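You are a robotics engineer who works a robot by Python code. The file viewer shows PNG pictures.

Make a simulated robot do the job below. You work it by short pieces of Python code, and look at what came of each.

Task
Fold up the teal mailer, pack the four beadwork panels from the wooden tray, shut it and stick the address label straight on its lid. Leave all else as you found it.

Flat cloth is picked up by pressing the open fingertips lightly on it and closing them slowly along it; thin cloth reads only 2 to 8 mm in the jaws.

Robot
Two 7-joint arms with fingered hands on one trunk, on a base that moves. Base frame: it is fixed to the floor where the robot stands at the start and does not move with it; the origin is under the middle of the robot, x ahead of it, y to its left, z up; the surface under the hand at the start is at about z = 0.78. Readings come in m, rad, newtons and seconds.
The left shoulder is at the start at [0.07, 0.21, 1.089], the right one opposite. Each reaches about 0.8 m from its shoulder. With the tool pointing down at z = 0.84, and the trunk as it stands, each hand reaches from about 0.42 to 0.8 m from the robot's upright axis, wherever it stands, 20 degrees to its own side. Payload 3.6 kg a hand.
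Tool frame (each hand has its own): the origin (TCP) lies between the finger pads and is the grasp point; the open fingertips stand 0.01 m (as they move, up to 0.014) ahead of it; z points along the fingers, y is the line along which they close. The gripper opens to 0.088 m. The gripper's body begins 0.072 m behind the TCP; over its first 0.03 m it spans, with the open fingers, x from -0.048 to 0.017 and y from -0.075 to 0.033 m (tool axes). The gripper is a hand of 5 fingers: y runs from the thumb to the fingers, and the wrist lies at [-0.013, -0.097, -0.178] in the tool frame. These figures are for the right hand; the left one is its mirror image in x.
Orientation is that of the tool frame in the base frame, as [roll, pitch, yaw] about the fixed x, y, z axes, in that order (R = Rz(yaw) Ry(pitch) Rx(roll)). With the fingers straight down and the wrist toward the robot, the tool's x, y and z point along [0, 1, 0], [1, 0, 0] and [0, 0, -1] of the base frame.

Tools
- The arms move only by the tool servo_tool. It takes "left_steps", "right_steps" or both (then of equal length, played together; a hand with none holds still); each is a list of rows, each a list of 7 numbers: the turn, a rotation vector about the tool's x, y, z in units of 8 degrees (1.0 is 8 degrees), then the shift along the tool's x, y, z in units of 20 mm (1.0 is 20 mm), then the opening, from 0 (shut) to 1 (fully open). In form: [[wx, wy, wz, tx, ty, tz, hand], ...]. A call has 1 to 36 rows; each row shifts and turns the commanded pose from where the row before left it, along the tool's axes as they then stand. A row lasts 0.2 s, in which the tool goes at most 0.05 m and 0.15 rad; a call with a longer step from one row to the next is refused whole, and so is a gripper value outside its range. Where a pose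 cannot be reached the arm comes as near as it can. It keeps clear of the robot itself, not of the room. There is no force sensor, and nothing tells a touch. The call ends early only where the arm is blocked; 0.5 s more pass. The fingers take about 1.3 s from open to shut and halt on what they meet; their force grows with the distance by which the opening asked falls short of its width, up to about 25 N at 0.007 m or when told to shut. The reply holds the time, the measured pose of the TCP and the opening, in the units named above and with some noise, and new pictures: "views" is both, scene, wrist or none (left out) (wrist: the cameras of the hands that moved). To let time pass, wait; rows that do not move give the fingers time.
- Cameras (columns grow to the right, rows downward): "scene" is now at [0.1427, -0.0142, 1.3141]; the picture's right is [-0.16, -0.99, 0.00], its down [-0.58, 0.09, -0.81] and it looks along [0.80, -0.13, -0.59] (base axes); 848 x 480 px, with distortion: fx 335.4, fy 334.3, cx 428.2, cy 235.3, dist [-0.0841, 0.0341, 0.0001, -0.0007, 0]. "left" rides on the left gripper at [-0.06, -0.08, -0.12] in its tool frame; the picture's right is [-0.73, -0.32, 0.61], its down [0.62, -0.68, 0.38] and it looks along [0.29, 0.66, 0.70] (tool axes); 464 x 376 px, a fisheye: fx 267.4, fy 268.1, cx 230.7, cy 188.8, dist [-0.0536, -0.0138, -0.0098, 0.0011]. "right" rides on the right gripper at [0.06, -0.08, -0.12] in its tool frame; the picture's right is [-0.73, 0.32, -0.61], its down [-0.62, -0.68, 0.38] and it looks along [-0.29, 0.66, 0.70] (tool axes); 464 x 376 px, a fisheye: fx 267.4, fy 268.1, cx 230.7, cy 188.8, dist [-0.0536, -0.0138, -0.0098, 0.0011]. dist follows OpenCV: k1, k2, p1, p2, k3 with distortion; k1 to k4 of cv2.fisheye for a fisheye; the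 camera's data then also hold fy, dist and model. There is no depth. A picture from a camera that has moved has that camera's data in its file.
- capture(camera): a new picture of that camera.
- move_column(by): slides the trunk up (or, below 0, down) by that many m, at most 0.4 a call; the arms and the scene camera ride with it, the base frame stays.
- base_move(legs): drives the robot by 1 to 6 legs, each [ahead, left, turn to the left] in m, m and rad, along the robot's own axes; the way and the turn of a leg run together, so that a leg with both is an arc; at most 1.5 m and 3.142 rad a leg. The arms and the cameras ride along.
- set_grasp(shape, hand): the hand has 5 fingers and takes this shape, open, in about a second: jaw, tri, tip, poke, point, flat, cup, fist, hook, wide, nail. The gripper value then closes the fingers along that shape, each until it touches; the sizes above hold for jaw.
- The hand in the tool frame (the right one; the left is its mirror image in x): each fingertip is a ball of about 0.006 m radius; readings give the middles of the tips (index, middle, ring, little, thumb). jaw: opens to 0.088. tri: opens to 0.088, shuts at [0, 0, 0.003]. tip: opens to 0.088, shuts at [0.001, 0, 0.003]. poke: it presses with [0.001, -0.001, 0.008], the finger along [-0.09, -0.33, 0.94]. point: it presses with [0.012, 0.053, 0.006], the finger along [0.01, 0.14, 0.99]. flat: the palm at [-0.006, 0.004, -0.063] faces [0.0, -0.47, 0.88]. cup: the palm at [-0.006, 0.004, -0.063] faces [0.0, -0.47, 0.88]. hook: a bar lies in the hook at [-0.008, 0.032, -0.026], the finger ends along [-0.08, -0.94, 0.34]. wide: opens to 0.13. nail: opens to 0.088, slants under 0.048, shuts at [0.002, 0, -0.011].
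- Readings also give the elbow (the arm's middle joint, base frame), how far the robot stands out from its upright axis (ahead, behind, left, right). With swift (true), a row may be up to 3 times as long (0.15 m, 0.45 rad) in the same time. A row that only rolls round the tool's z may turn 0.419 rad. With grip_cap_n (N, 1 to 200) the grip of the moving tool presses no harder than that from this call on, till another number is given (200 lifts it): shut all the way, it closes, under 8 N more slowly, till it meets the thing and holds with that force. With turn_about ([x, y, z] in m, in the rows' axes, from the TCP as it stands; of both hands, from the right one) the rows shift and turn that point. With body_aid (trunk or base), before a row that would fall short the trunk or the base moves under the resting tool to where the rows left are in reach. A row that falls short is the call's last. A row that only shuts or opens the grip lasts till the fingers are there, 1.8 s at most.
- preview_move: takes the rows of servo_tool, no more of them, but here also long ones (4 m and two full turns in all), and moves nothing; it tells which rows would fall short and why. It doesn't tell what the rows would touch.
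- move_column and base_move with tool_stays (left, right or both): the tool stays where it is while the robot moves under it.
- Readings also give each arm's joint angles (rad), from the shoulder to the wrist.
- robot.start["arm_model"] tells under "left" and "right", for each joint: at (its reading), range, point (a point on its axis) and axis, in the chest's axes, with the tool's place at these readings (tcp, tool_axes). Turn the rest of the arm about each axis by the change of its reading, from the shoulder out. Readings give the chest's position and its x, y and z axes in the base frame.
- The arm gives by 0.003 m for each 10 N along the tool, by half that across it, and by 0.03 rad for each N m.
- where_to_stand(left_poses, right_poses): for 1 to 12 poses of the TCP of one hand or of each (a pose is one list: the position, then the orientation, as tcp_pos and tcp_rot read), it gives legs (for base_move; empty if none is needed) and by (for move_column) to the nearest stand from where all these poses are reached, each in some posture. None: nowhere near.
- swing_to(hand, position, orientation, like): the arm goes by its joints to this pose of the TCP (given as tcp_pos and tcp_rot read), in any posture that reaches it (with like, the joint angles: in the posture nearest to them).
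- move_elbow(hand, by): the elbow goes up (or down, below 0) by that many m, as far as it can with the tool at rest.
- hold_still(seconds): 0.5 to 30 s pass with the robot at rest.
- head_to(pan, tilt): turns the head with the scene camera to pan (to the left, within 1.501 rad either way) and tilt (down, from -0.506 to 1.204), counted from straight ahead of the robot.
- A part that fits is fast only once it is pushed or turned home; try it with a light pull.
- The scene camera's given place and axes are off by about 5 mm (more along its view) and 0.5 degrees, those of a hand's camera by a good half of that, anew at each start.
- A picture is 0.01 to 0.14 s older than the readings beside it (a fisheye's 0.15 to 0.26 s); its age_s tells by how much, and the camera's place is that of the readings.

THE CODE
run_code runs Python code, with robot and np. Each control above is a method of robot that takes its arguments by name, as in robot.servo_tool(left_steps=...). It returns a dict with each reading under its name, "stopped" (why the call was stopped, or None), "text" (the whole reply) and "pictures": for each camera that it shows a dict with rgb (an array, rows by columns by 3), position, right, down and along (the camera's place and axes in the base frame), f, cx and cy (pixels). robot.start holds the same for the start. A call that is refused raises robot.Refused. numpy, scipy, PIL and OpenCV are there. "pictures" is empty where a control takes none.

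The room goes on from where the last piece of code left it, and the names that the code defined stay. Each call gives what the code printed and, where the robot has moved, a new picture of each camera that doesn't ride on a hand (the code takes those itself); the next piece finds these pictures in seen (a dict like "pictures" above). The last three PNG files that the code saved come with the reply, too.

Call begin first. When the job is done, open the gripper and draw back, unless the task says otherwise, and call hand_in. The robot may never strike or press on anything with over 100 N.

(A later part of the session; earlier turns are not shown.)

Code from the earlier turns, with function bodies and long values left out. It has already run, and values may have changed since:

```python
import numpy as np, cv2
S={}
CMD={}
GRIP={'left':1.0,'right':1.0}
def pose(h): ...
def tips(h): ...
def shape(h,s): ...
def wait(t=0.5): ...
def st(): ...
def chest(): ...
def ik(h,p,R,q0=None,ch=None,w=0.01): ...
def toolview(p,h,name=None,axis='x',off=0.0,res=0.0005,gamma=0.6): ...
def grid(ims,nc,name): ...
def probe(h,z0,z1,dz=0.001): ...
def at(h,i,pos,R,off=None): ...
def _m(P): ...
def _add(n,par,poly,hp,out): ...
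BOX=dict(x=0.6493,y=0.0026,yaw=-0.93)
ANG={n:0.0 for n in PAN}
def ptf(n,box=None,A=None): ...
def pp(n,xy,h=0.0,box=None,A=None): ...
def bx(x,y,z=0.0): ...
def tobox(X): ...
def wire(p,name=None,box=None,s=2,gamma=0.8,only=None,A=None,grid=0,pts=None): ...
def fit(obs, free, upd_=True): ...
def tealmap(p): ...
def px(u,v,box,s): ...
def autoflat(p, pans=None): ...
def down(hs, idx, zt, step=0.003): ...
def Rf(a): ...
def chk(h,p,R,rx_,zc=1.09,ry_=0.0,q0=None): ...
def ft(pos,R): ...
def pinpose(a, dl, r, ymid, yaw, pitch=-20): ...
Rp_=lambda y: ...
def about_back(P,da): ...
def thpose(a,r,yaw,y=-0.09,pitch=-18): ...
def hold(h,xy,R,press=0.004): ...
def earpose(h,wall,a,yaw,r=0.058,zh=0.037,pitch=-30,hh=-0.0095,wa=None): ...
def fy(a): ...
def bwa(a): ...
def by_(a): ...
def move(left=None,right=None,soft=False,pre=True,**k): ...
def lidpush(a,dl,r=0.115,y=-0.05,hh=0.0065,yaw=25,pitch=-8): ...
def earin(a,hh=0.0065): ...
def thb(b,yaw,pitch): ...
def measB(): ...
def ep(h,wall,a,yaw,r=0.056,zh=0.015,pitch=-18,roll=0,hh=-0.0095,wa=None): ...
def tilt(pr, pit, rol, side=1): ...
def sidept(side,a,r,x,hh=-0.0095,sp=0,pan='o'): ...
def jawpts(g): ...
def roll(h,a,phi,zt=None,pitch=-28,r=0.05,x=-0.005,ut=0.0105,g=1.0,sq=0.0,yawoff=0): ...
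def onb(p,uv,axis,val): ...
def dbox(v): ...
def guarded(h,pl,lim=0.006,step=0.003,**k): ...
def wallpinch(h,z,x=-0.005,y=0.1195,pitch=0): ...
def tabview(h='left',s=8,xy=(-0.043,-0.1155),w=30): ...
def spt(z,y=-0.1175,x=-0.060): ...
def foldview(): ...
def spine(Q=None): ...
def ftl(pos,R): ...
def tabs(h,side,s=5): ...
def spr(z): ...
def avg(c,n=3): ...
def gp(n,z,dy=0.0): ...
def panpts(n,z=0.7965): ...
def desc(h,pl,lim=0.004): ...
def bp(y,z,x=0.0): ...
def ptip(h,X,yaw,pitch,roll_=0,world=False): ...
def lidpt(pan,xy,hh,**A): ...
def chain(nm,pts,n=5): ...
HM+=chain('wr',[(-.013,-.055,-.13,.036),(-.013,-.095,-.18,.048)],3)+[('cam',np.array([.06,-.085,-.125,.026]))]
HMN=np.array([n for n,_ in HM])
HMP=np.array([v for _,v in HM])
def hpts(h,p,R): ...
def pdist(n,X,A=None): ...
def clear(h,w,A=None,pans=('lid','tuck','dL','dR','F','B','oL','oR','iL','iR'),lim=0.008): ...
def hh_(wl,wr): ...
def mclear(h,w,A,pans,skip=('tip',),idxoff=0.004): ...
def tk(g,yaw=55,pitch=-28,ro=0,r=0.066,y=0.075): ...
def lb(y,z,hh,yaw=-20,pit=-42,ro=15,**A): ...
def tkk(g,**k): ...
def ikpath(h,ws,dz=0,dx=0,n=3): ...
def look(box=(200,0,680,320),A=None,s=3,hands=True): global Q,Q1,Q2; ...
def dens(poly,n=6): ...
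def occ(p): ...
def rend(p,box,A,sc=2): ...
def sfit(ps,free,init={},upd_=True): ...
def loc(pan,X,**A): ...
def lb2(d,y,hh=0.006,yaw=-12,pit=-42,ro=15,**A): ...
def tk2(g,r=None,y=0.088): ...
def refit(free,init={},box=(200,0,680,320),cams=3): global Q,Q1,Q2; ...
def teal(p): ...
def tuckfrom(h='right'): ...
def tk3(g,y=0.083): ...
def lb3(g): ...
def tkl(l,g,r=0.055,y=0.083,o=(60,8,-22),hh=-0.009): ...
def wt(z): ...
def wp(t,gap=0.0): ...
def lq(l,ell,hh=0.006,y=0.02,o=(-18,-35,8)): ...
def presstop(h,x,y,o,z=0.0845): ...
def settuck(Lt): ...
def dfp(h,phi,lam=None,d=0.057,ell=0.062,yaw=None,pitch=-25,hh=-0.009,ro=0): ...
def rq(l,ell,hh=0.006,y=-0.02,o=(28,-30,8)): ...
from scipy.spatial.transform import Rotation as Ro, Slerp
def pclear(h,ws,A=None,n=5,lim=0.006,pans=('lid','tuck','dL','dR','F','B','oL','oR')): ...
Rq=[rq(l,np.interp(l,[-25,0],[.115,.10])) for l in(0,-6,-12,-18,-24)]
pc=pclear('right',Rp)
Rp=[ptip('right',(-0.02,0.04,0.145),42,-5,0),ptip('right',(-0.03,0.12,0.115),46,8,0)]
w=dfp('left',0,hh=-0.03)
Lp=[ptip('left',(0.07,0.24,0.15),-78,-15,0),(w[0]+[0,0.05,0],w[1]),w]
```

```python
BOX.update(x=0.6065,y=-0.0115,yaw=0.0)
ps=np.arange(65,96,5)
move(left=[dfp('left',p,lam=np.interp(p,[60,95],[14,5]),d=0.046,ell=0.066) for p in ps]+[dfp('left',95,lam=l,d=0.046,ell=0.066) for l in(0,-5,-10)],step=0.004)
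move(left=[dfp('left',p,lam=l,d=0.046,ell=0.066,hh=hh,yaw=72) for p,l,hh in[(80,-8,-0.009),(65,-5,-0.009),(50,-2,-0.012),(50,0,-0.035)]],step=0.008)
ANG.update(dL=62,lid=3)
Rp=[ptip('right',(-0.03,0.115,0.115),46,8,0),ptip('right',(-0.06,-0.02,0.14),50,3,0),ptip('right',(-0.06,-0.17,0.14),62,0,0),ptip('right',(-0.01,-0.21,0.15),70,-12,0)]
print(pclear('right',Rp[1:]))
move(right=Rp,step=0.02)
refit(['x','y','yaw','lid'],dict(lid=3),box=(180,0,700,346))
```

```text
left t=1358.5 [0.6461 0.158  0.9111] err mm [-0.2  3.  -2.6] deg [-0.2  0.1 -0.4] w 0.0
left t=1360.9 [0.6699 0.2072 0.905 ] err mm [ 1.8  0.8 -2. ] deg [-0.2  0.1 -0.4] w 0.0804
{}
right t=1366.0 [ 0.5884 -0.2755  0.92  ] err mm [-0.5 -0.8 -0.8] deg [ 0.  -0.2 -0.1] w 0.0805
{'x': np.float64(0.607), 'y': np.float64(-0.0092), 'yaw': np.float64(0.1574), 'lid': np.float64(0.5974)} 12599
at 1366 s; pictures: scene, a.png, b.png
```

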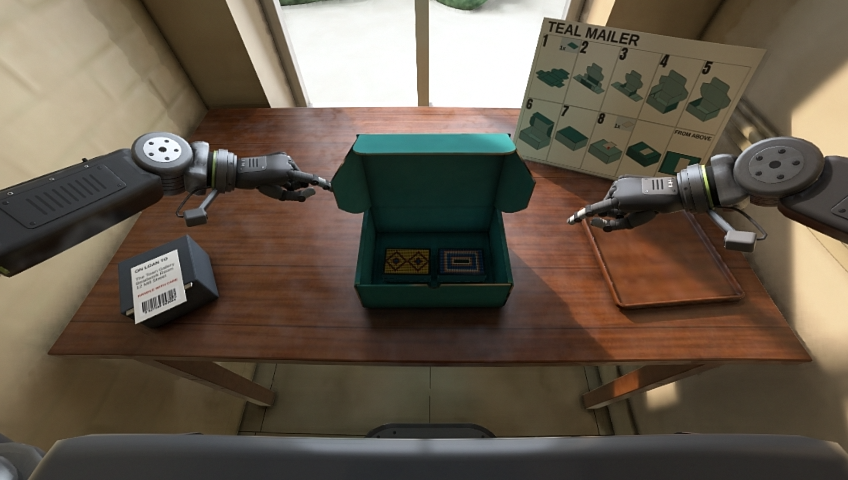

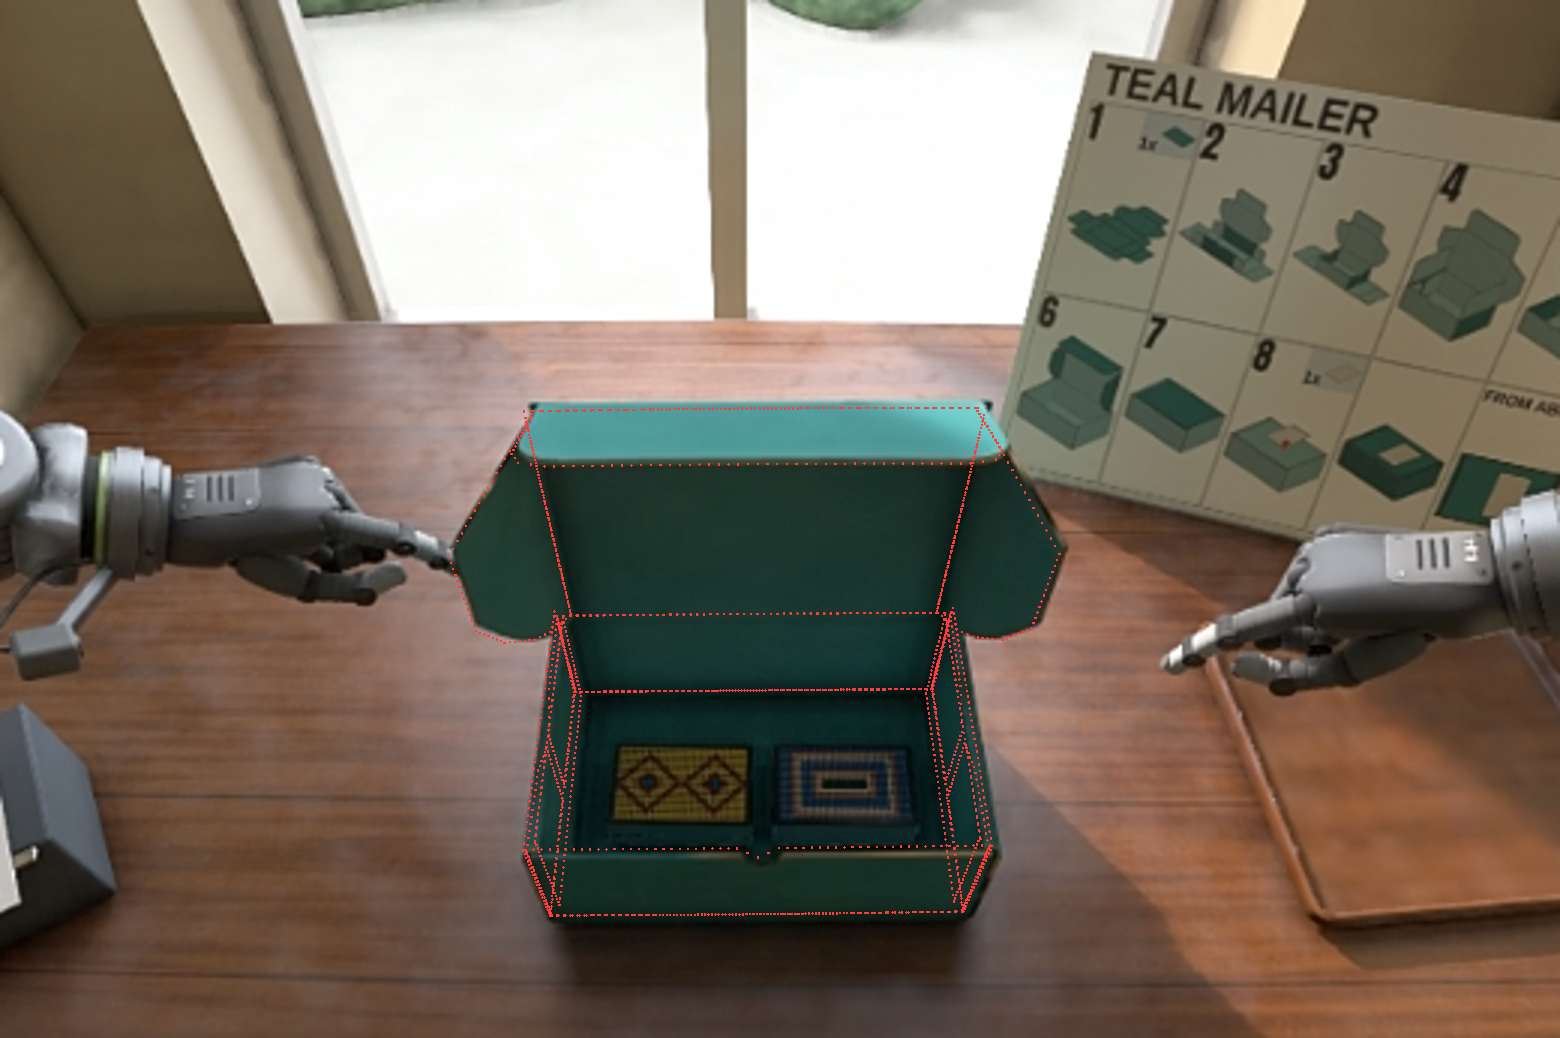

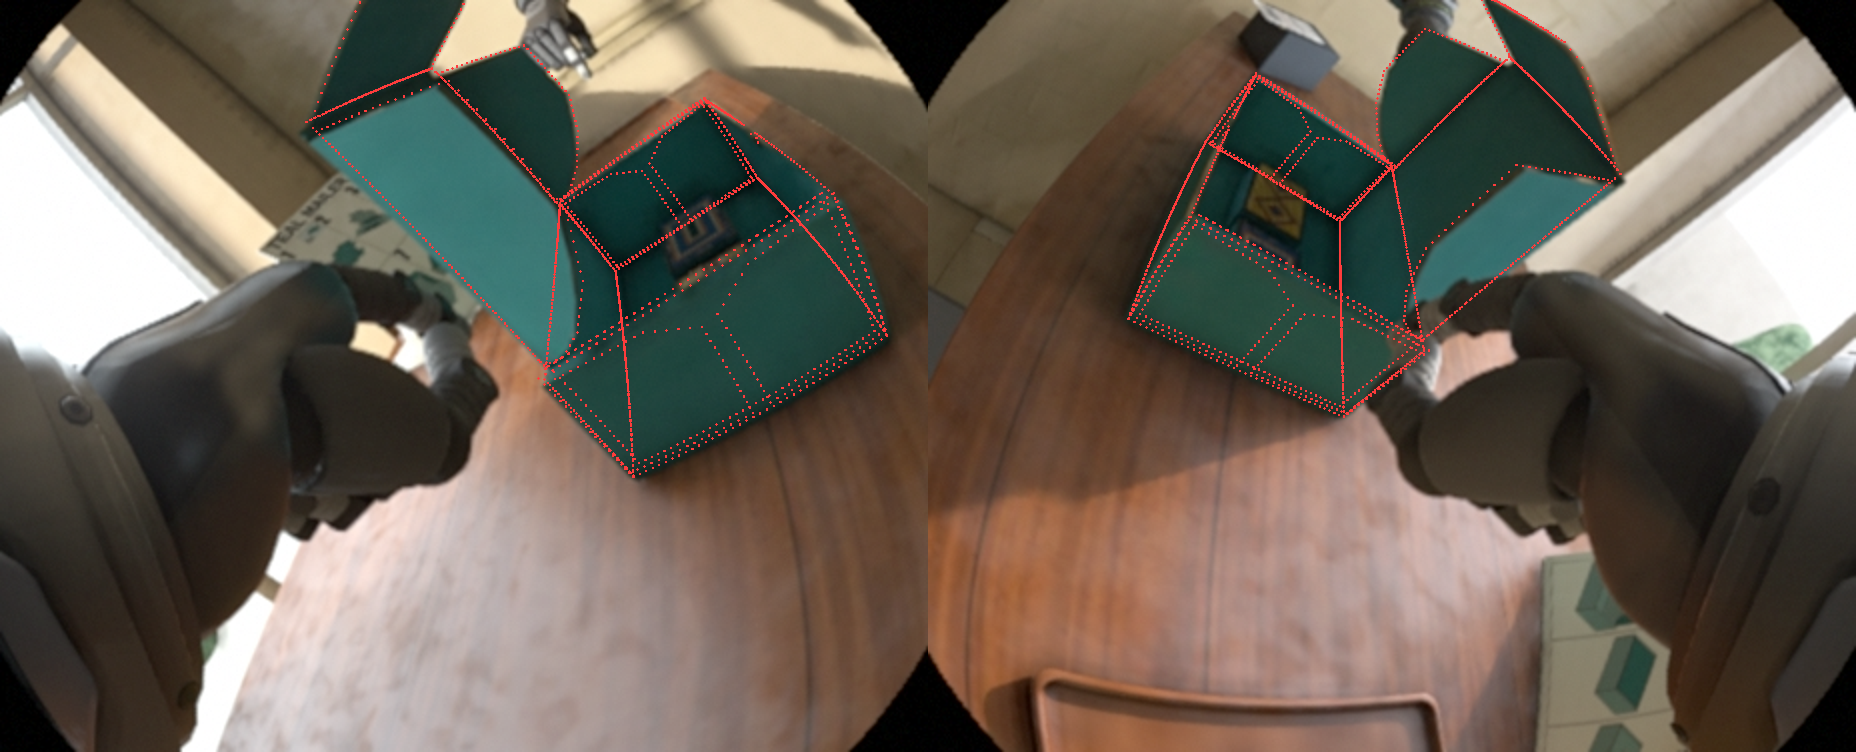

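```python
BOX.update(x=0.6068,y=-0.011,yaw=0.0); ANG.update(dL=61,dR=62,lid=0.5)
D,EL=0.040,0.108
def both(phi,lam,hh=-0.009,pitch=-20,yaw=72): return dfp('left',phi,lam,D,EL,yaw,pitch,hh),dfp('right',phi,lam,D,EL,yaw,pitch,hh)
a,b=both(61,1,-0.03); print(pclear('left',[a]),pclear('right',[b]))
for ph,l in[(62,1),(99,1),(99,30),(99,60)]:
    a,b=both(ph,l); A=dict(dL=ph,dR=ph,lid=l); print(ph,l,clear('left',a,A,lim=0.005),np.round(ik('left',*a)[0],2),np.round(ik('right',*b)[0],2))
a,b=both(61,1,-0.03); move(left=[a],right=[b],step=0.015)
W_=[both(p,1) for p in np.arange(58,100,4.1)]
move(left=[w[0] for w in W_],right=[w[1] for w in W_],step=0.004)
ANG.update(dL=96,dR=96); refit(['x','y','yaw','lid'],box=(180,0,700,346))
print(loc('dL',tips('left')[0]),loc('dR',tips('right')[0]),tobox(tips('left')[0]),tobox(tips('right')[0]))
```

```text
{} {}
62 1 {'dL:tip': np.float64(-1.0), 'dL:idx': np.float64(2.6)} [ 1.35  1.24 -1.46  1.9   2.22 -0.75 -0.95] [ 1.49  1.23 -1.62  1.86  2.33 -0.74 -1.04]
99 1 {'dL:tip': np.float64(-0.5), 'dL:idx': np.float64(4.0)} [ 1.37  1.22 -1.49  1.97  2.15 -0.69 -0.85] [ 1.51  1.22 -1.65  1.94  2.26 -0.68 -0.95]
99 30 {'dL:tip': np.float64(-0.4), 'dL:idx': np.float64(3.6)} [ 1.27  1.32 -1.51  2.12  2.08 -0.57 -0.86] [ 1.44  1.32 -1.71  2.09  2.2  -0.57 -0.98]
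99 60 {'dL:tip': np.float64(-0.4), 'dL:idx': np.float64(3.3)} [ 1.16  1.33 -1.6   2.14  2.07 -0.44 -1.  ] [ 1.31  1.33 -1.76  2.11  2.21 -0.45 -1.13]
left t=1368.6 [0.6587 0.1992 0.9504] err mm [ 1.1  1.2 -2.4] deg [-0.1  0.1 -0. ] w 0.0804
right t=1368.6 [ 0.6577 -0.2204  0.9513] err mm [ 0.1 -0.4 -1.5] deg [-0.4  0.2 -0.2] w 0.0805
left t=1371.9 [0.637  0.156  0.9491] err mm [-0.1  1.  -3. ] deg [-0.1  0.1  0. ] w 0.0804
right t=1371.9 [ 0.6393 -0.1782  0.9501] err mm [ 2.2 -1.2 -2. ] deg [-0.4  0.2 -0.2] w 0.0805
{'x': np.float64(0.6074), 'y': np.float64(-0.0121), 'yaw': np.float64(-0.0666), 'lid': np.float64(3.3857)} 11008
[ 0.2695  0.1493 -0.0101] [ 0.2698 -0.1469 -0.0076] [0.0339 0.1181 0.1848] [ 0.0365 -0.116   0.1853]
at 1372 s; pictures: scene, a.png, b.png
```

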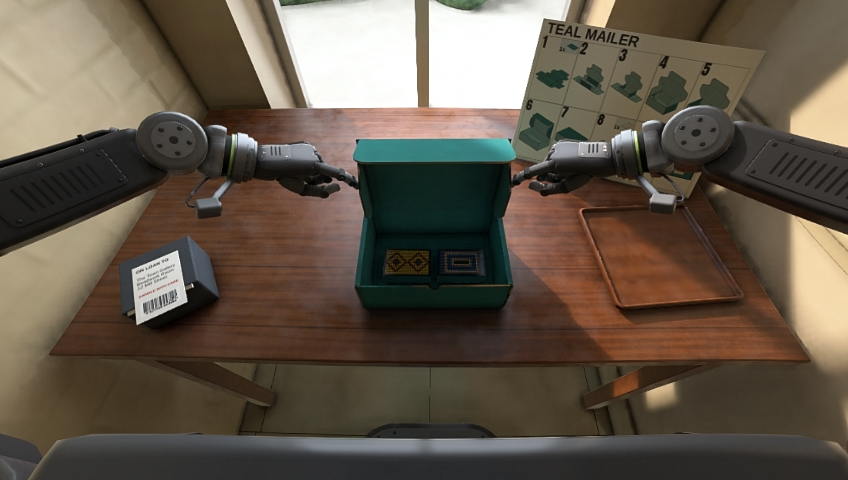

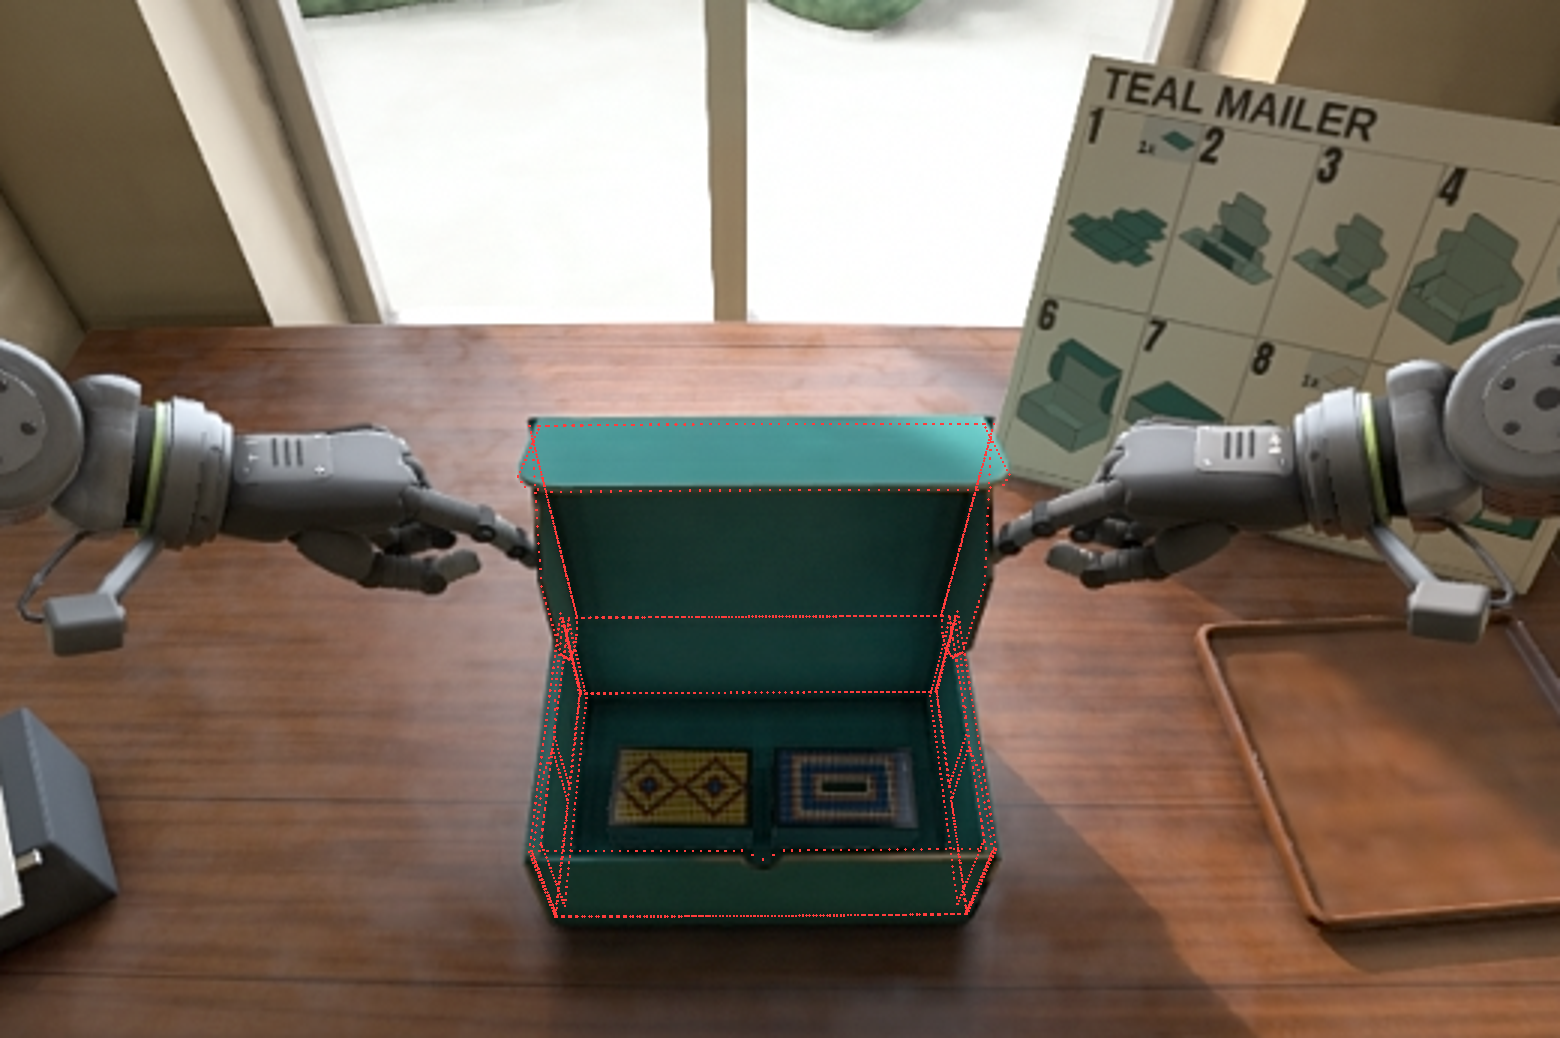

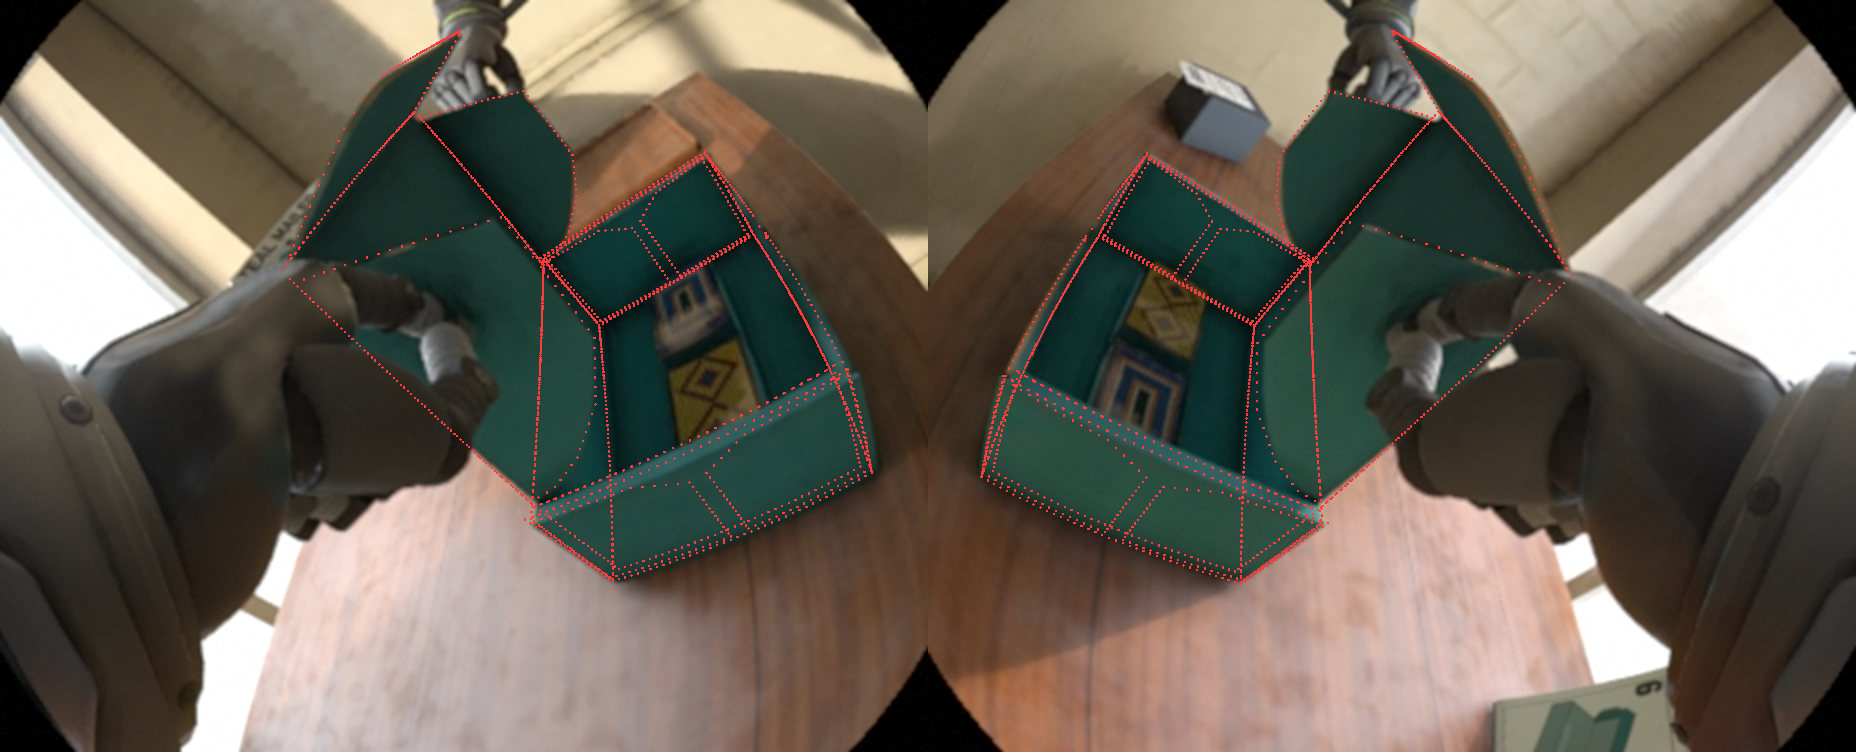

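```python
BOX.update(x=0.607,y=-0.0113,yaw=0.0); D,EL=0.038,0.108
W_=[both(104,3)]+[both(104,l) for l in np.arange(7,33,5)]
move(left=[w[0] for w in W_],right=[w[1] for w in W_],step=0.004)
ANG.update(dL=100,dR=100); refit(['x','y','yaw','lid'],dict(lid=30),box=(180,0,700,346))
print(loc('dL',tips('left')[0]),loc('dR',tips('right')[0]),tobox(tips('left')[0]),tobox(tips('right')[0]))
```

```text
left t=1376.4 [0.5922 0.1524 0.9121] err mm [ 1.8  0.8 -2.8] deg [-0.1  0.1 -0. ] w 0.0804
right t=1376.4 [ 0.5922 -0.1744  0.9147] err mm [ 1.8 -0.2 -0.2] deg [-0.4  0.2 -0.2] w 0.0002
{'x': np.float64(0.6074), 'y': np.float64(-0.0099), 'yaw': np.float64(0.4204), 'lid': np.float64(4.7465)} 15607
[ 0.2376  0.1945 -0.0147] [ 0.2396 -0.1949 -0.0161] [-0.0107  0.1122  0.1473] [-0.0115 -0.1135  0.1492]
at 1376 s; pictures: scene, a.png, b.png
```

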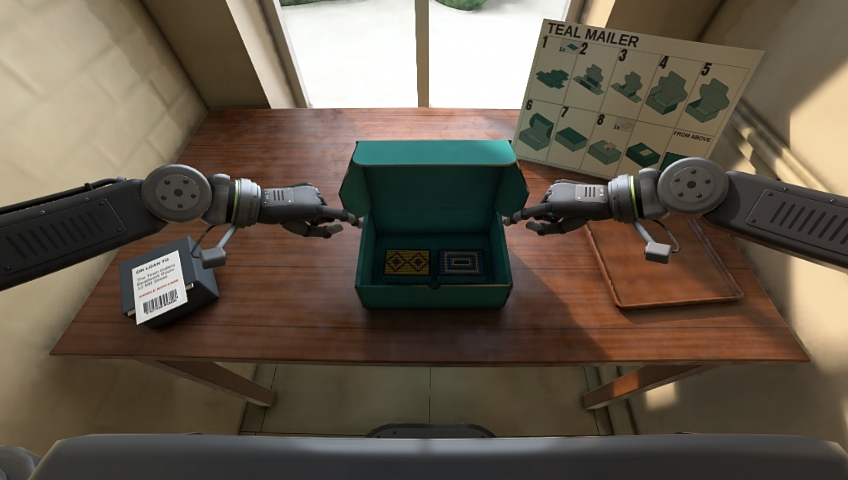

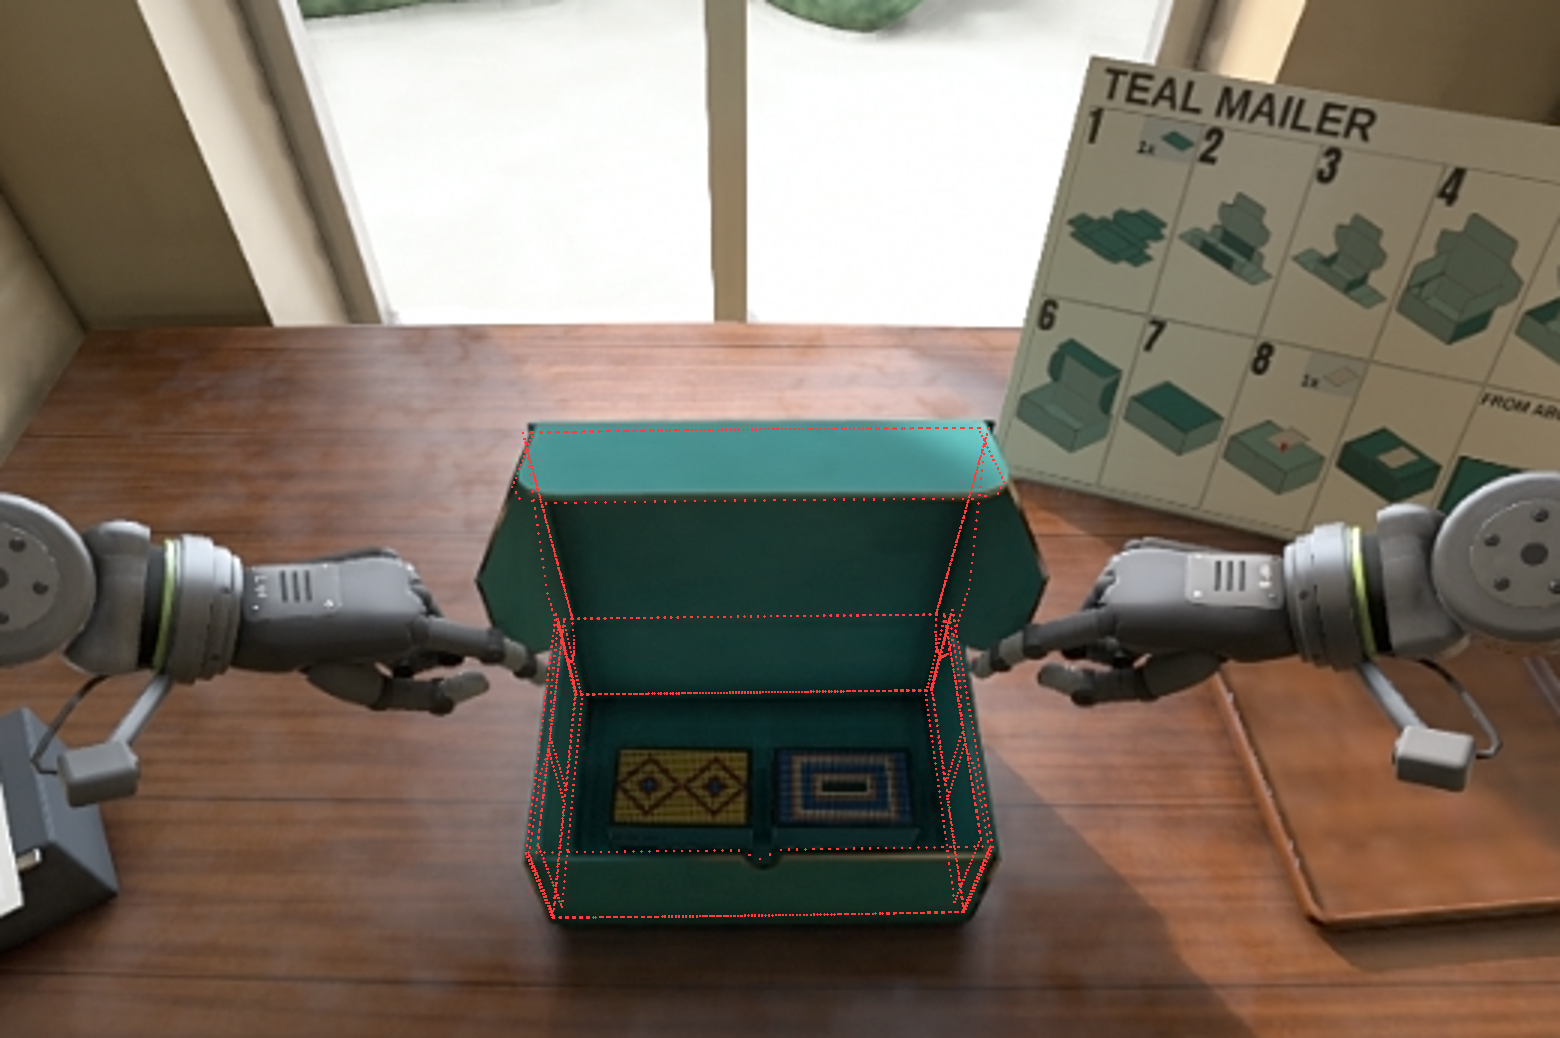

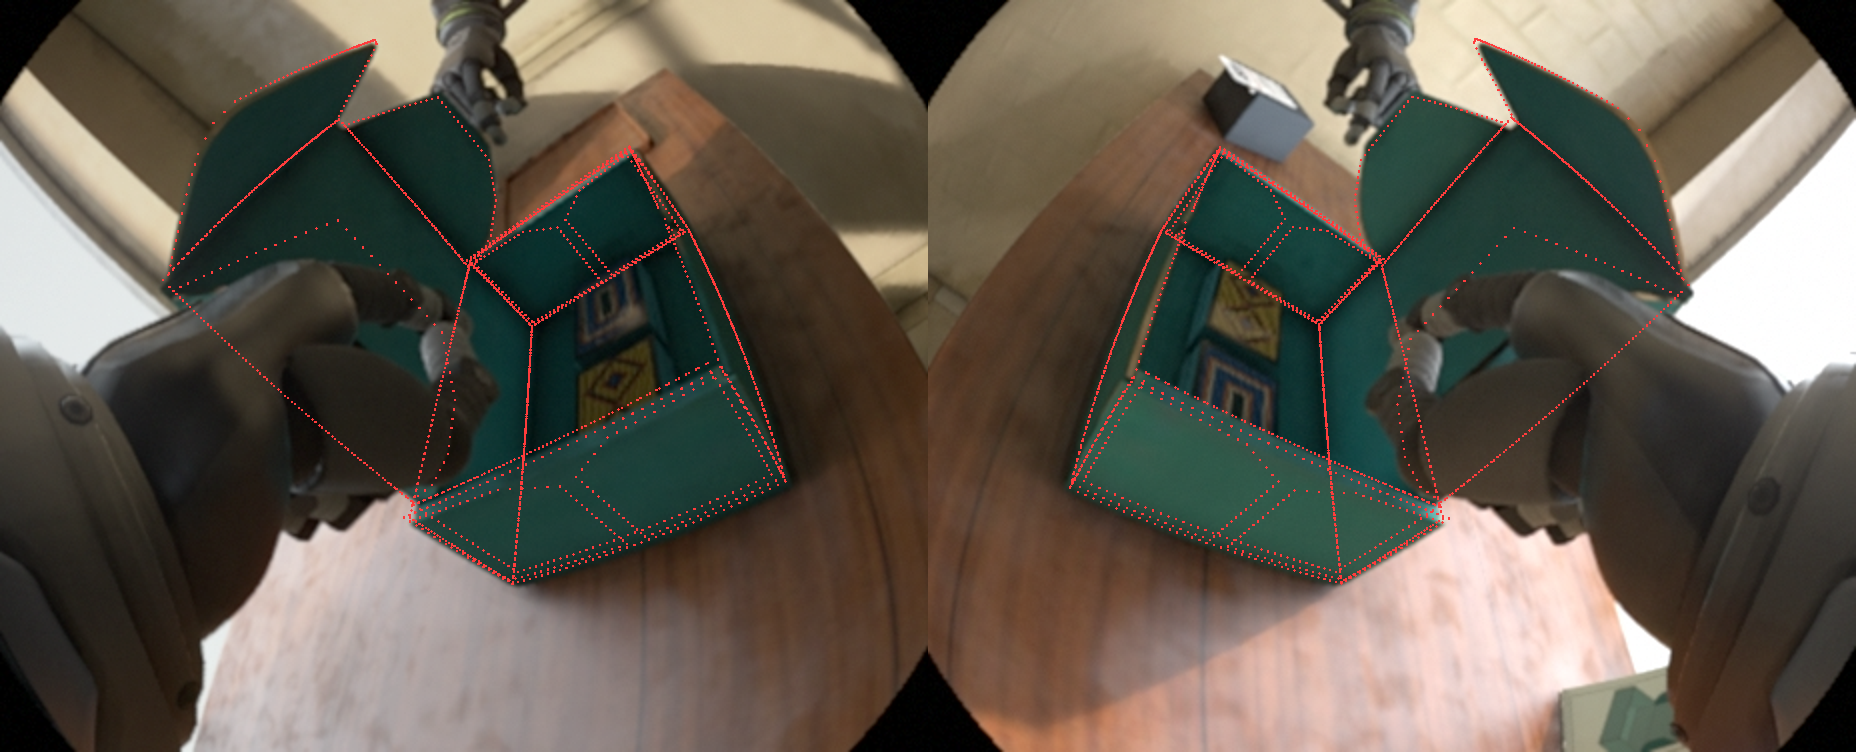

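```python
BOX.update(x=0.607,y=-0.0113,yaw=0.0); ANG.update(dL=72,dR=72,lid=4.7)
Lp=[ptip('left',(-0.02,0.16,0.15),-72,-20,0),ptip('left',(0.0,0.25,0.17),-72,-20,0)]
Rp=[ptip('right',(-0.02,-0.16,0.15),72,-20,0),ptip('right',(0.0,-0.25,0.17),72,-20,0)]
print(pclear('left',Lp),pclear('right',Rp))
move(left=Lp,right=Rp,step=0.015)
for h in('left','right'): shape(h,'jaw')
print(GRIP)
GRIP['left']=GRIP['right']=0.55
move(left=[(CMD['left'][0],CMD['left'][1],0.55)],right=[(CMD['right'][0],CMD['right'][1],0.55)]); wait(0.8)
TT={}
for h in('left','right'):
    p,R=pose(h); TT[h]=(tips(h)-p)@R; print(h,np.round(TT[h],4),S[h+'_gripper_width'])
refit(['x','y','yaw','lid','dL','dR'],box=(100,0,780,400))
```

```text
{} {}
left t=1379.3 [0.6023 0.2916 0.9313] err mm [ 0.4  1.5 -2.3] deg [-0.1  0.1 -0. ] w 0.0804
right t=1379.3 [ 0.6029 -0.3119  0.9331] err mm [ 1.   0.7 -0.5] deg [-0.3  0.2 -0.2] w 0.0002
left jaw [[-0.0052, 0.0487, 0.0019], [0.0085, 0.0417, 0.0039], [0.0226, 0.0421, 0.0027], [0.0367, 0.0382, -0.0125], [-0.0025, -0.0424, 0.0026]]
right jaw [[0.0063, 0.0492, 0.0018], [-0.0092, 0.0462, 0.0043], [-0.0229, 0.0411, 0.0018], [-0.0365, 0.0376, -0.0126], [0.0025, -0.0436, 0.003]]
{'left': 1.0, 'right': 1.0}
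left t=1382.7 [0.6022 0.2914 0.9313] err mm [ 0.3  1.4 -2.3] deg [-0.1  0.1 -0. ] w 0.0488
right t=1382.7 [ 0.6029 -0.3118  0.933 ] err mm [ 1.   0.8 -0.6] deg [-0.4  0.2 -0.2] w 0.048
left [[-0.0052  0.0306  0.0033]
 [ 0.0088  0.0306  0.0029]
 [ 0.023   0.0294  0.0013]
 [ 0.0353  0.0322 -0.0099]
 [ 0.0001 -0.0302  0.0028]] 0.0488
right [[ 0.0056  0.0294  0.0027]
 [-0.0093  0.0303  0.0034]
 [-0.0235  0.0303  0.0007]
 [-0.0356  0.0322 -0.0096]
 [-0.0003 -0.0312  0.0036]] 0.0479
{'x': np.float64(0.606), 'y': np.float64(-0.0119), 'yaw': np.float64(-0.1159), 'lid': np.float64(4.2045), 'dL': np.float64(76.6011), 'dR': np.float64(76.8243)} 10369
at 1384 s; pictures: scene, b.png
```

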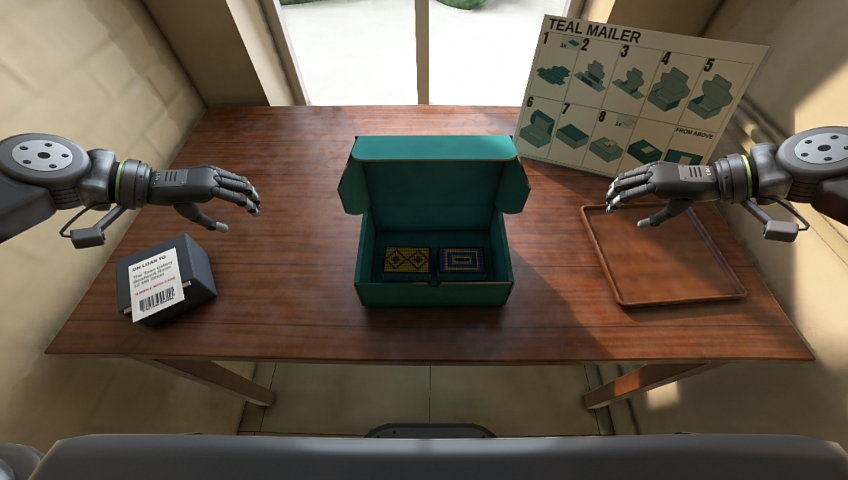

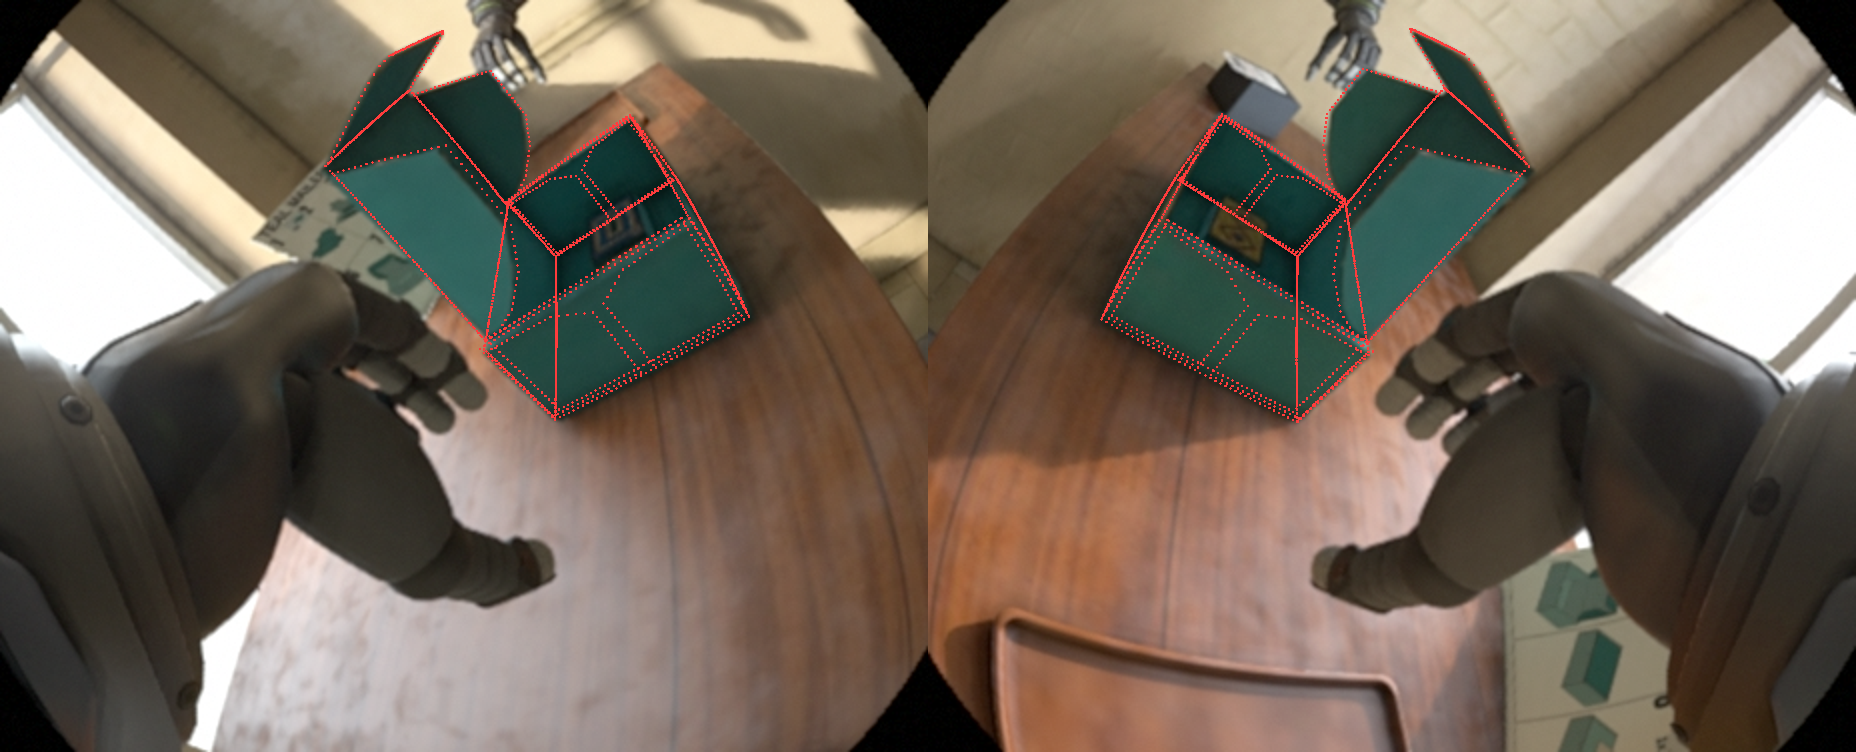

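```python
HM_point=list(HM)
def jawmodel(hg):
    M=[]
    for x,dz,nm in((.0055,0,'idx'),(-.009,0,'fg'),(-.023,-.002,'fg'),(-.036,-.013,'fg')):
        M+=[('tip',np.array([x,hg,.003+dz,.006]))]+chain(nm,[(x,hg+.003,-.004+dz,.0062),(x,hg*.8+.012,-.011+dz,.007),(x*1.05+.002,hg*.4+.029,-.034+dz*.6,.008),(x*1.05+.004,.027,-.07,.009)],4)
    M+=[('tip',np.array([0,-hg,.003,.006]))]+chain('th',[(0,-hg-.003,-.004,.0065),(0,-hg*.8-.014,-.018,.008),(.003,-hg*.3-.028,-.05,.009),(.005,-.028,-.075,.015)])
    return M+[m for m in HM_point if m[0] in('palm','wr','cam')]
def setmodel(M):
    global HM,HMN,HMP
    HM=M; HMN=np.array([n for n,_ in HM]); HMP=np.array([v for _,v in HM])
setmodel(jawmodel(0.0305)); ANG.update(dL=73,dR=73); BOX.update(x=0.6068,y=-0.0115,yaw=0.0)
def lidframe(lam):
    Rm,t=ptf('lid',A={'lid':lam}); return Rm[:,0],-Rm[:,2],Rm@np.array([.1635,0,0])+t
def jawpose(h,lam,phi,out=0.0,delta=0.02,eps=0.0,psi=25,ell=0.112,gap=0.0):
    s=1 if h=='left' else -1; el,en,O=lidframe(lam); ey=dbox([0,s,0])
    th=TT[h][4]; ix=(TT[h][0]+TT[h][1])/2; v=ix-th; Ls=np.linalg.norm(v); v=v/Ls
    n=np.sqrt(Ls**2-delta**2-eps**2); d=n-0.009-gap
    T=O+el*ell-en*d+ey*(0.112+0.009/np.sin(np.radians(phi))+d/np.tan(np.radians(phi))+out)
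    u=(en*n-ey*delta+el*eps)/Ls
    z0=-ey-u*(-ey@u); z0/=np.linalg.norm(z0); b=el-u*(el@u)-z0*(el@z0); b/=np.linalg.norm(b)
    z=z0*np.cos(np.radians(psi))-b*np.sin(np.radians(psi))
    zt=np.array([0,0,1.])-v*v[2]; zt/=np.linalg.norm(zt)
    R=np.column_stack([np.cross(u,z),u,z])@np.column_stack([np.cross(v,zt),v,zt]).T
    return (T-R@th,R)
for delta,eps,psi in[(.02,0,25),(.02,0,45),(.016,0.015,30),(.016,0.015,45),(.016,-0.015,30),(.016,-0.015,45)]:
    print(delta,eps,psi)
    for lam in(4,30,58):
        w=jawpose('right',lam,100,delta=delta,eps=eps,psi=psi); q,e=ik('right',*w); X=hpts('right',*w)
        print('  ',lam,np.round(q,2),round(e,3),'wr',np.round(X[-2],2),{k:float(v) for k,v in clear('right',w,dict(lid=lam,dR=100),lim=0.003).items()})
```

```text
0.02 0 25
   4 [ 1.5   1.1  -1.77  1.85  2.85 -0.43 -0.32] 0.0 wr [ 0.62 -0.31  1.04] {'lid:tip': -0.6, 'dR:tip': 0.0}
   30 [ 0.77  1.21 -1.12  2.06  2.85 -0.31 -0.93] 0.0 wr [ 0.55 -0.31  0.99] {'lid:tip': -0.6, 'dR:tip': 0.0}
   58 [ 0.07  1.01 -0.53  2.04  2.85 -0.48 -1.64] 0.0 wr [ 0.51 -0.31  0.91] {'lid:tip': -0.6, 'dR:tip': 0.0}
0.02 0 45
   4 [ 2.14  0.94 -2.43  1.98  2.85 -0.2  -0.28] 0.0 wr [ 0.61 -0.28  1.09] {'lid:tip': -1.3, 'dR:tip': -0.2}
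   30 [ 0.41  1.13 -0.63  2.28  1.13 -0.42  0.54] 0.001 wr [ 0.51 -0.28  1.03] {'lid:tip': -1.3, 'dR:tip': -0.2}
   58 [-0.15  0.97 -0.39  2.27  2.49 -0.08 -1.56] 0.0 wr [ 0.46 -0.28  0.93] {'lid:tip': -1.3, 'dR:tip': -0.2}
0.016 0.015 30
   4 [ 1.44  1.18 -1.71  2.    2.85 -0.2  -0.58] 0.0 wr [ 0.59 -0.3   1.04] {'lid:tip': -2.1, 'lid:idx': 1.2, 'dR:tip': 0.1}
   30 [ 0.32  1.16 -0.68  2.16  2.85 -0.2  -1.27] 0.0 wr [ 0.52 -0.3   0.98] {'lid:tip': -2.1, 'lid:idx': 1.2, 'dR:tip': 0.1}
   58 [-0.14  0.84 -0.33  2.05  2.85 -0.57 -1.98] 0.0 wr [ 0.49 -0.3   0.89] {'lid:tip': -2.1, 'lid:idx': 1.2, 'dR:tip': 0.1}
0.016 0.015 45
   4 [ 1.09  1.17 -1.19  2.13  1.32 -0.43  0.76] 0.001 wr [ 0.57 -0.28  1.08] {'lid:tip': -2.2, 'lid:idx': 0.4, 'dR:tip': -0.1}
   30 [ 0.89  1.31 -1.34  2.33  2.33  0.25 -0.79] 0.0 wr [ 0.49 -0.28  1.  ] {'lid:tip': -2.2, 'lid:idx': 0.4, 'dR:tip': -0.1}
   58 [-0.32  0.67 -0.19  2.2   2.59 -0.36 -1.99] 0.0 wr [ 0.44 -0.28  0.89] {'lid:tip': -2.2, 'lid:idx': 0.4, 'dR:tip': -0.1}
0.016 -0.015 30
   4 [ 1.8   1.04 -2.11  1.84  2.82 -0.42 -0.01] 0.0 wr [ 0.63 -0.3   1.05] {'lid:tip': -0.1, 'dR:tip': 0.0}
   30 [ 1.29  1.25 -1.67  2.1   2.85 -0.16 -0.64] 0.0 wr [ 0.55 -0.3   1.01] {'lid:tip': -0.1, 'dR:tip': 0.0}
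   58 [ 0.1   1.08 -0.59  2.12  2.85 -0.26 -1.42] 0.0 wr [ 0.5  -0.3   0.93] {'lid:tip': -0.1, 'dR:tip': 0.0}
0.016 -0.015 45
   4 [ 2.17  0.85 -2.49  1.89  2.85 -0.34 -0.01] 0.0 wr [ 0.63 -0.28  1.09] {'lid:tip': 0.5, 'dR:tip': -0.1}
   30 [ 0.83  1.21 -1.05  2.23  1.19 -0.44  0.84] 0.001 wr [ 0.53 -0.28  1.05] {'lid:tip': 0.5, 'dR:tip': -0.1}
   58 [ 0.81  1.29 -1.46  2.29  1.93  0.34 -0.52] 0.0 wr [ 0.47 -0.28  0.95] {'lid:tip': 0.5, 'dR:tip': -0.1}
at 1384 s; pictures: none, as the robot has not moved
```

```python
for delta,eps,psi in[(.028,0,10),(.028,0,25),(.024,-.015,10),(.024,-.015,25),(.03,-.015,25),(.02,-0.025,15),(.034,0,25)]:
    print(delta,eps,psi); q=None
    for lam in(4,28,52):
        w=jawpose('right',lam,100,delta=delta,eps=eps,psi=psi); q,e=ik('right',*w,q0=q); X=hpts('right',*w)
        print('  ',lam,np.round(q,2),round(e,3),'wr',np.round(X[-2],2),'cam',np.round(X[-1],2),{k:float(v) for k,v in clear('right',w,dict(lid=lam,dR=100),lim=0.003).items()})
```

```text
0.028 0 10
   4 [ 1.07  0.98 -1.31  1.61  2.85 -0.78 -0.31] 0.0 wr [ 0.66 -0.32  0.99] cam [ 0.63 -0.25  1.05] {'lid:tip': -0.2, 'dR:tip': -0.0}
   28 [ 0.8   1.06 -1.09  1.79  2.85 -0.71 -0.78] 0.0 wr [ 0.61 -0.32  0.97] cam [ 0.56 -0.25  1.01] {'lid:tip': -0.2, 'dR:tip': -0.0}
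   52 [ 0.49  1.04 -0.87  1.85  2.85 -0.74 -1.31] 0.0 wr [ 0.57 -0.32  0.93] cam [ 0.51 -0.25  0.95] {'lid:tip': -0.2, 'dR:tip': -0.0}
0.028 0 25
   4 [ 1.49  1.03 -1.75  1.72  2.85 -0.62 -0.35] 0.0 wr [ 0.65 -0.31  1.04] cam [ 0.62 -0.23  1.08] {'lid:tip': -1.0, 'dR:tip': -0.1}
   28 [ 1.15  1.18 -1.47  1.97  2.85 -0.43 -0.85] 0.0 wr [ 0.58 -0.31  1.01] cam [ 0.54 -0.23  1.03] {'lid:tip': -1.0, 'dR:tip': -0.1}
   52 [ 0.45  1.16 -0.87  2.06  2.85 -0.42 -1.45] 0.0 wr [ 0.53 -0.31  0.95] cam [ 0.48 -0.23  0.96] {'lid:tip': -1.0, 'dR:tip': -0.1}
0.024 -0.015 10
   4 [ 1.11  1.01 -1.39  1.64  2.85 -0.72 -0.05] 0.0 wr [ 0.65 -0.32  0.99] cam [ 0.64 -0.25  1.05] {'lid:tip': -2.2, 'dR:tip': 0.0}
   28 [ 0.8   1.07 -1.12  1.8   2.85 -0.64 -0.54] 0.0 wr [ 0.6  -0.32  0.96] cam [ 0.57 -0.25  1.02] {'lid:tip': -2.2, 'dR:tip': 0.0}
   52 [ 0.46  1.03 -0.85  1.84  2.85 -0.69 -1.06] 0.0 wr [ 0.57 -0.32  0.92] cam [ 0.52 -0.25  0.96] {'lid:tip': -2.2, 'dR:tip': 0.0}
0.024 -0.015 25
   4 [ 1.56  1.01 -1.85  1.7   2.85 -0.64 -0.08] 0.0 wr [ 0.65 -0.31  1.03] cam [ 0.64 -0.23  1.08] {'lid:tip': 0.2, 'dR:tip': -0.1}
   28 [ 1.28  1.17 -1.63  1.94  2.85 -0.41 -0.57] 0.0 wr [ 0.59 -0.31  1.01] cam [ 0.55 -0.23  1.04] {'lid:tip': 0.2, 'dR:tip': -0.1}
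   52 [ 0.57  1.18 -1.    2.04  2.85 -0.37 -1.16] 0.0 wr [ 0.54 -0.31  0.95] cam [ 0.49 -0.23  0.97] {'lid:tip': 0.2, 'dR:tip': -0.1}
0.03 -0.015 25
   4 [ 1.5   0.94 -1.78  1.58  2.85 -0.8  -0.11] 0.0 wr [ 0.68 -0.31  1.03] cam [ 0.65 -0.23  1.08] {'lid:tip': 0.3, 'dR:tip': -0.2}
   28 [ 1.33  1.11 -1.65  1.86  2.81 -0.55 -0.52] 0.0 wr [ 0.61 -0.31  1.01] cam [ 0.57 -0.23  1.05] {'lid:tip': 0.3, 'dR:tip': -0.2}
   52 [ 0.87  1.19 -1.29  2.    2.85 -0.43 -1.11] 0.0 wr [ 0.56 -0.31  0.97] cam [ 0.51 -0.23  0.98] {'lid:tip': 0.3, 'dR:tip': -0.2}
0.02 -0.025 15
   4 [ 1.34  1.04 -1.66  1.69  2.85 -0.65  0.12] 0.0 wr [ 0.65 -0.32  1.  ] cam [ 0.65 -0.25  1.06] {'lid:fg': -0.2, 'lid:tip': -5.4, 'dR:tip': -3.3}
   28 [ 0.98  1.14 -1.34  1.87  2.85 -0.51 -0.37] 0.0 wr [ 0.59 -0.32  0.98] cam [ 0.57 -0.25  1.03] {'lid:fg': -0.2, 'lid:tip': -5.4, 'dR:tip': -3.3}
   52 [ 0.47  1.09 -0.89  1.91  2.85 -0.53 -0.93] 0.0 wr [ 0.56 -0.32  0.93] cam [ 0.52 -0.25  0.97] {'lid:fg': -0.2, 'lid:tip': -5.4, 'dR:tip': -3.3}
0.034 0 25
   4 [ 1.49  0.96 -1.73  1.61  2.85 -0.77 -0.38] 0.0 wr [ 0.67 -0.3   1.04] cam [ 0.63 -0.23  1.08] {'lid:tip': -1.3, 'dR:tip': -0.2}
   28 [ 1.3   1.14 -1.59  1.9   2.82 -0.53 -0.81] 0.0 wr [ 0.6  -0.3   1.02] cam [ 0.55 -0.23  1.04] {'lid:tip': -1.3, 'dR:tip': -0.2}
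   52 [ 0.78  1.2  -1.19  2.05  2.85 -0.43 -1.41] 0.0 wr [ 0.55 -0.3   0.97] cam [ 0.49 -0.23  0.97] {'lid:tip': -1.3, 'dR:tip': -0.2}
at 1384 s; pictures: none, as the robot has not moved
```

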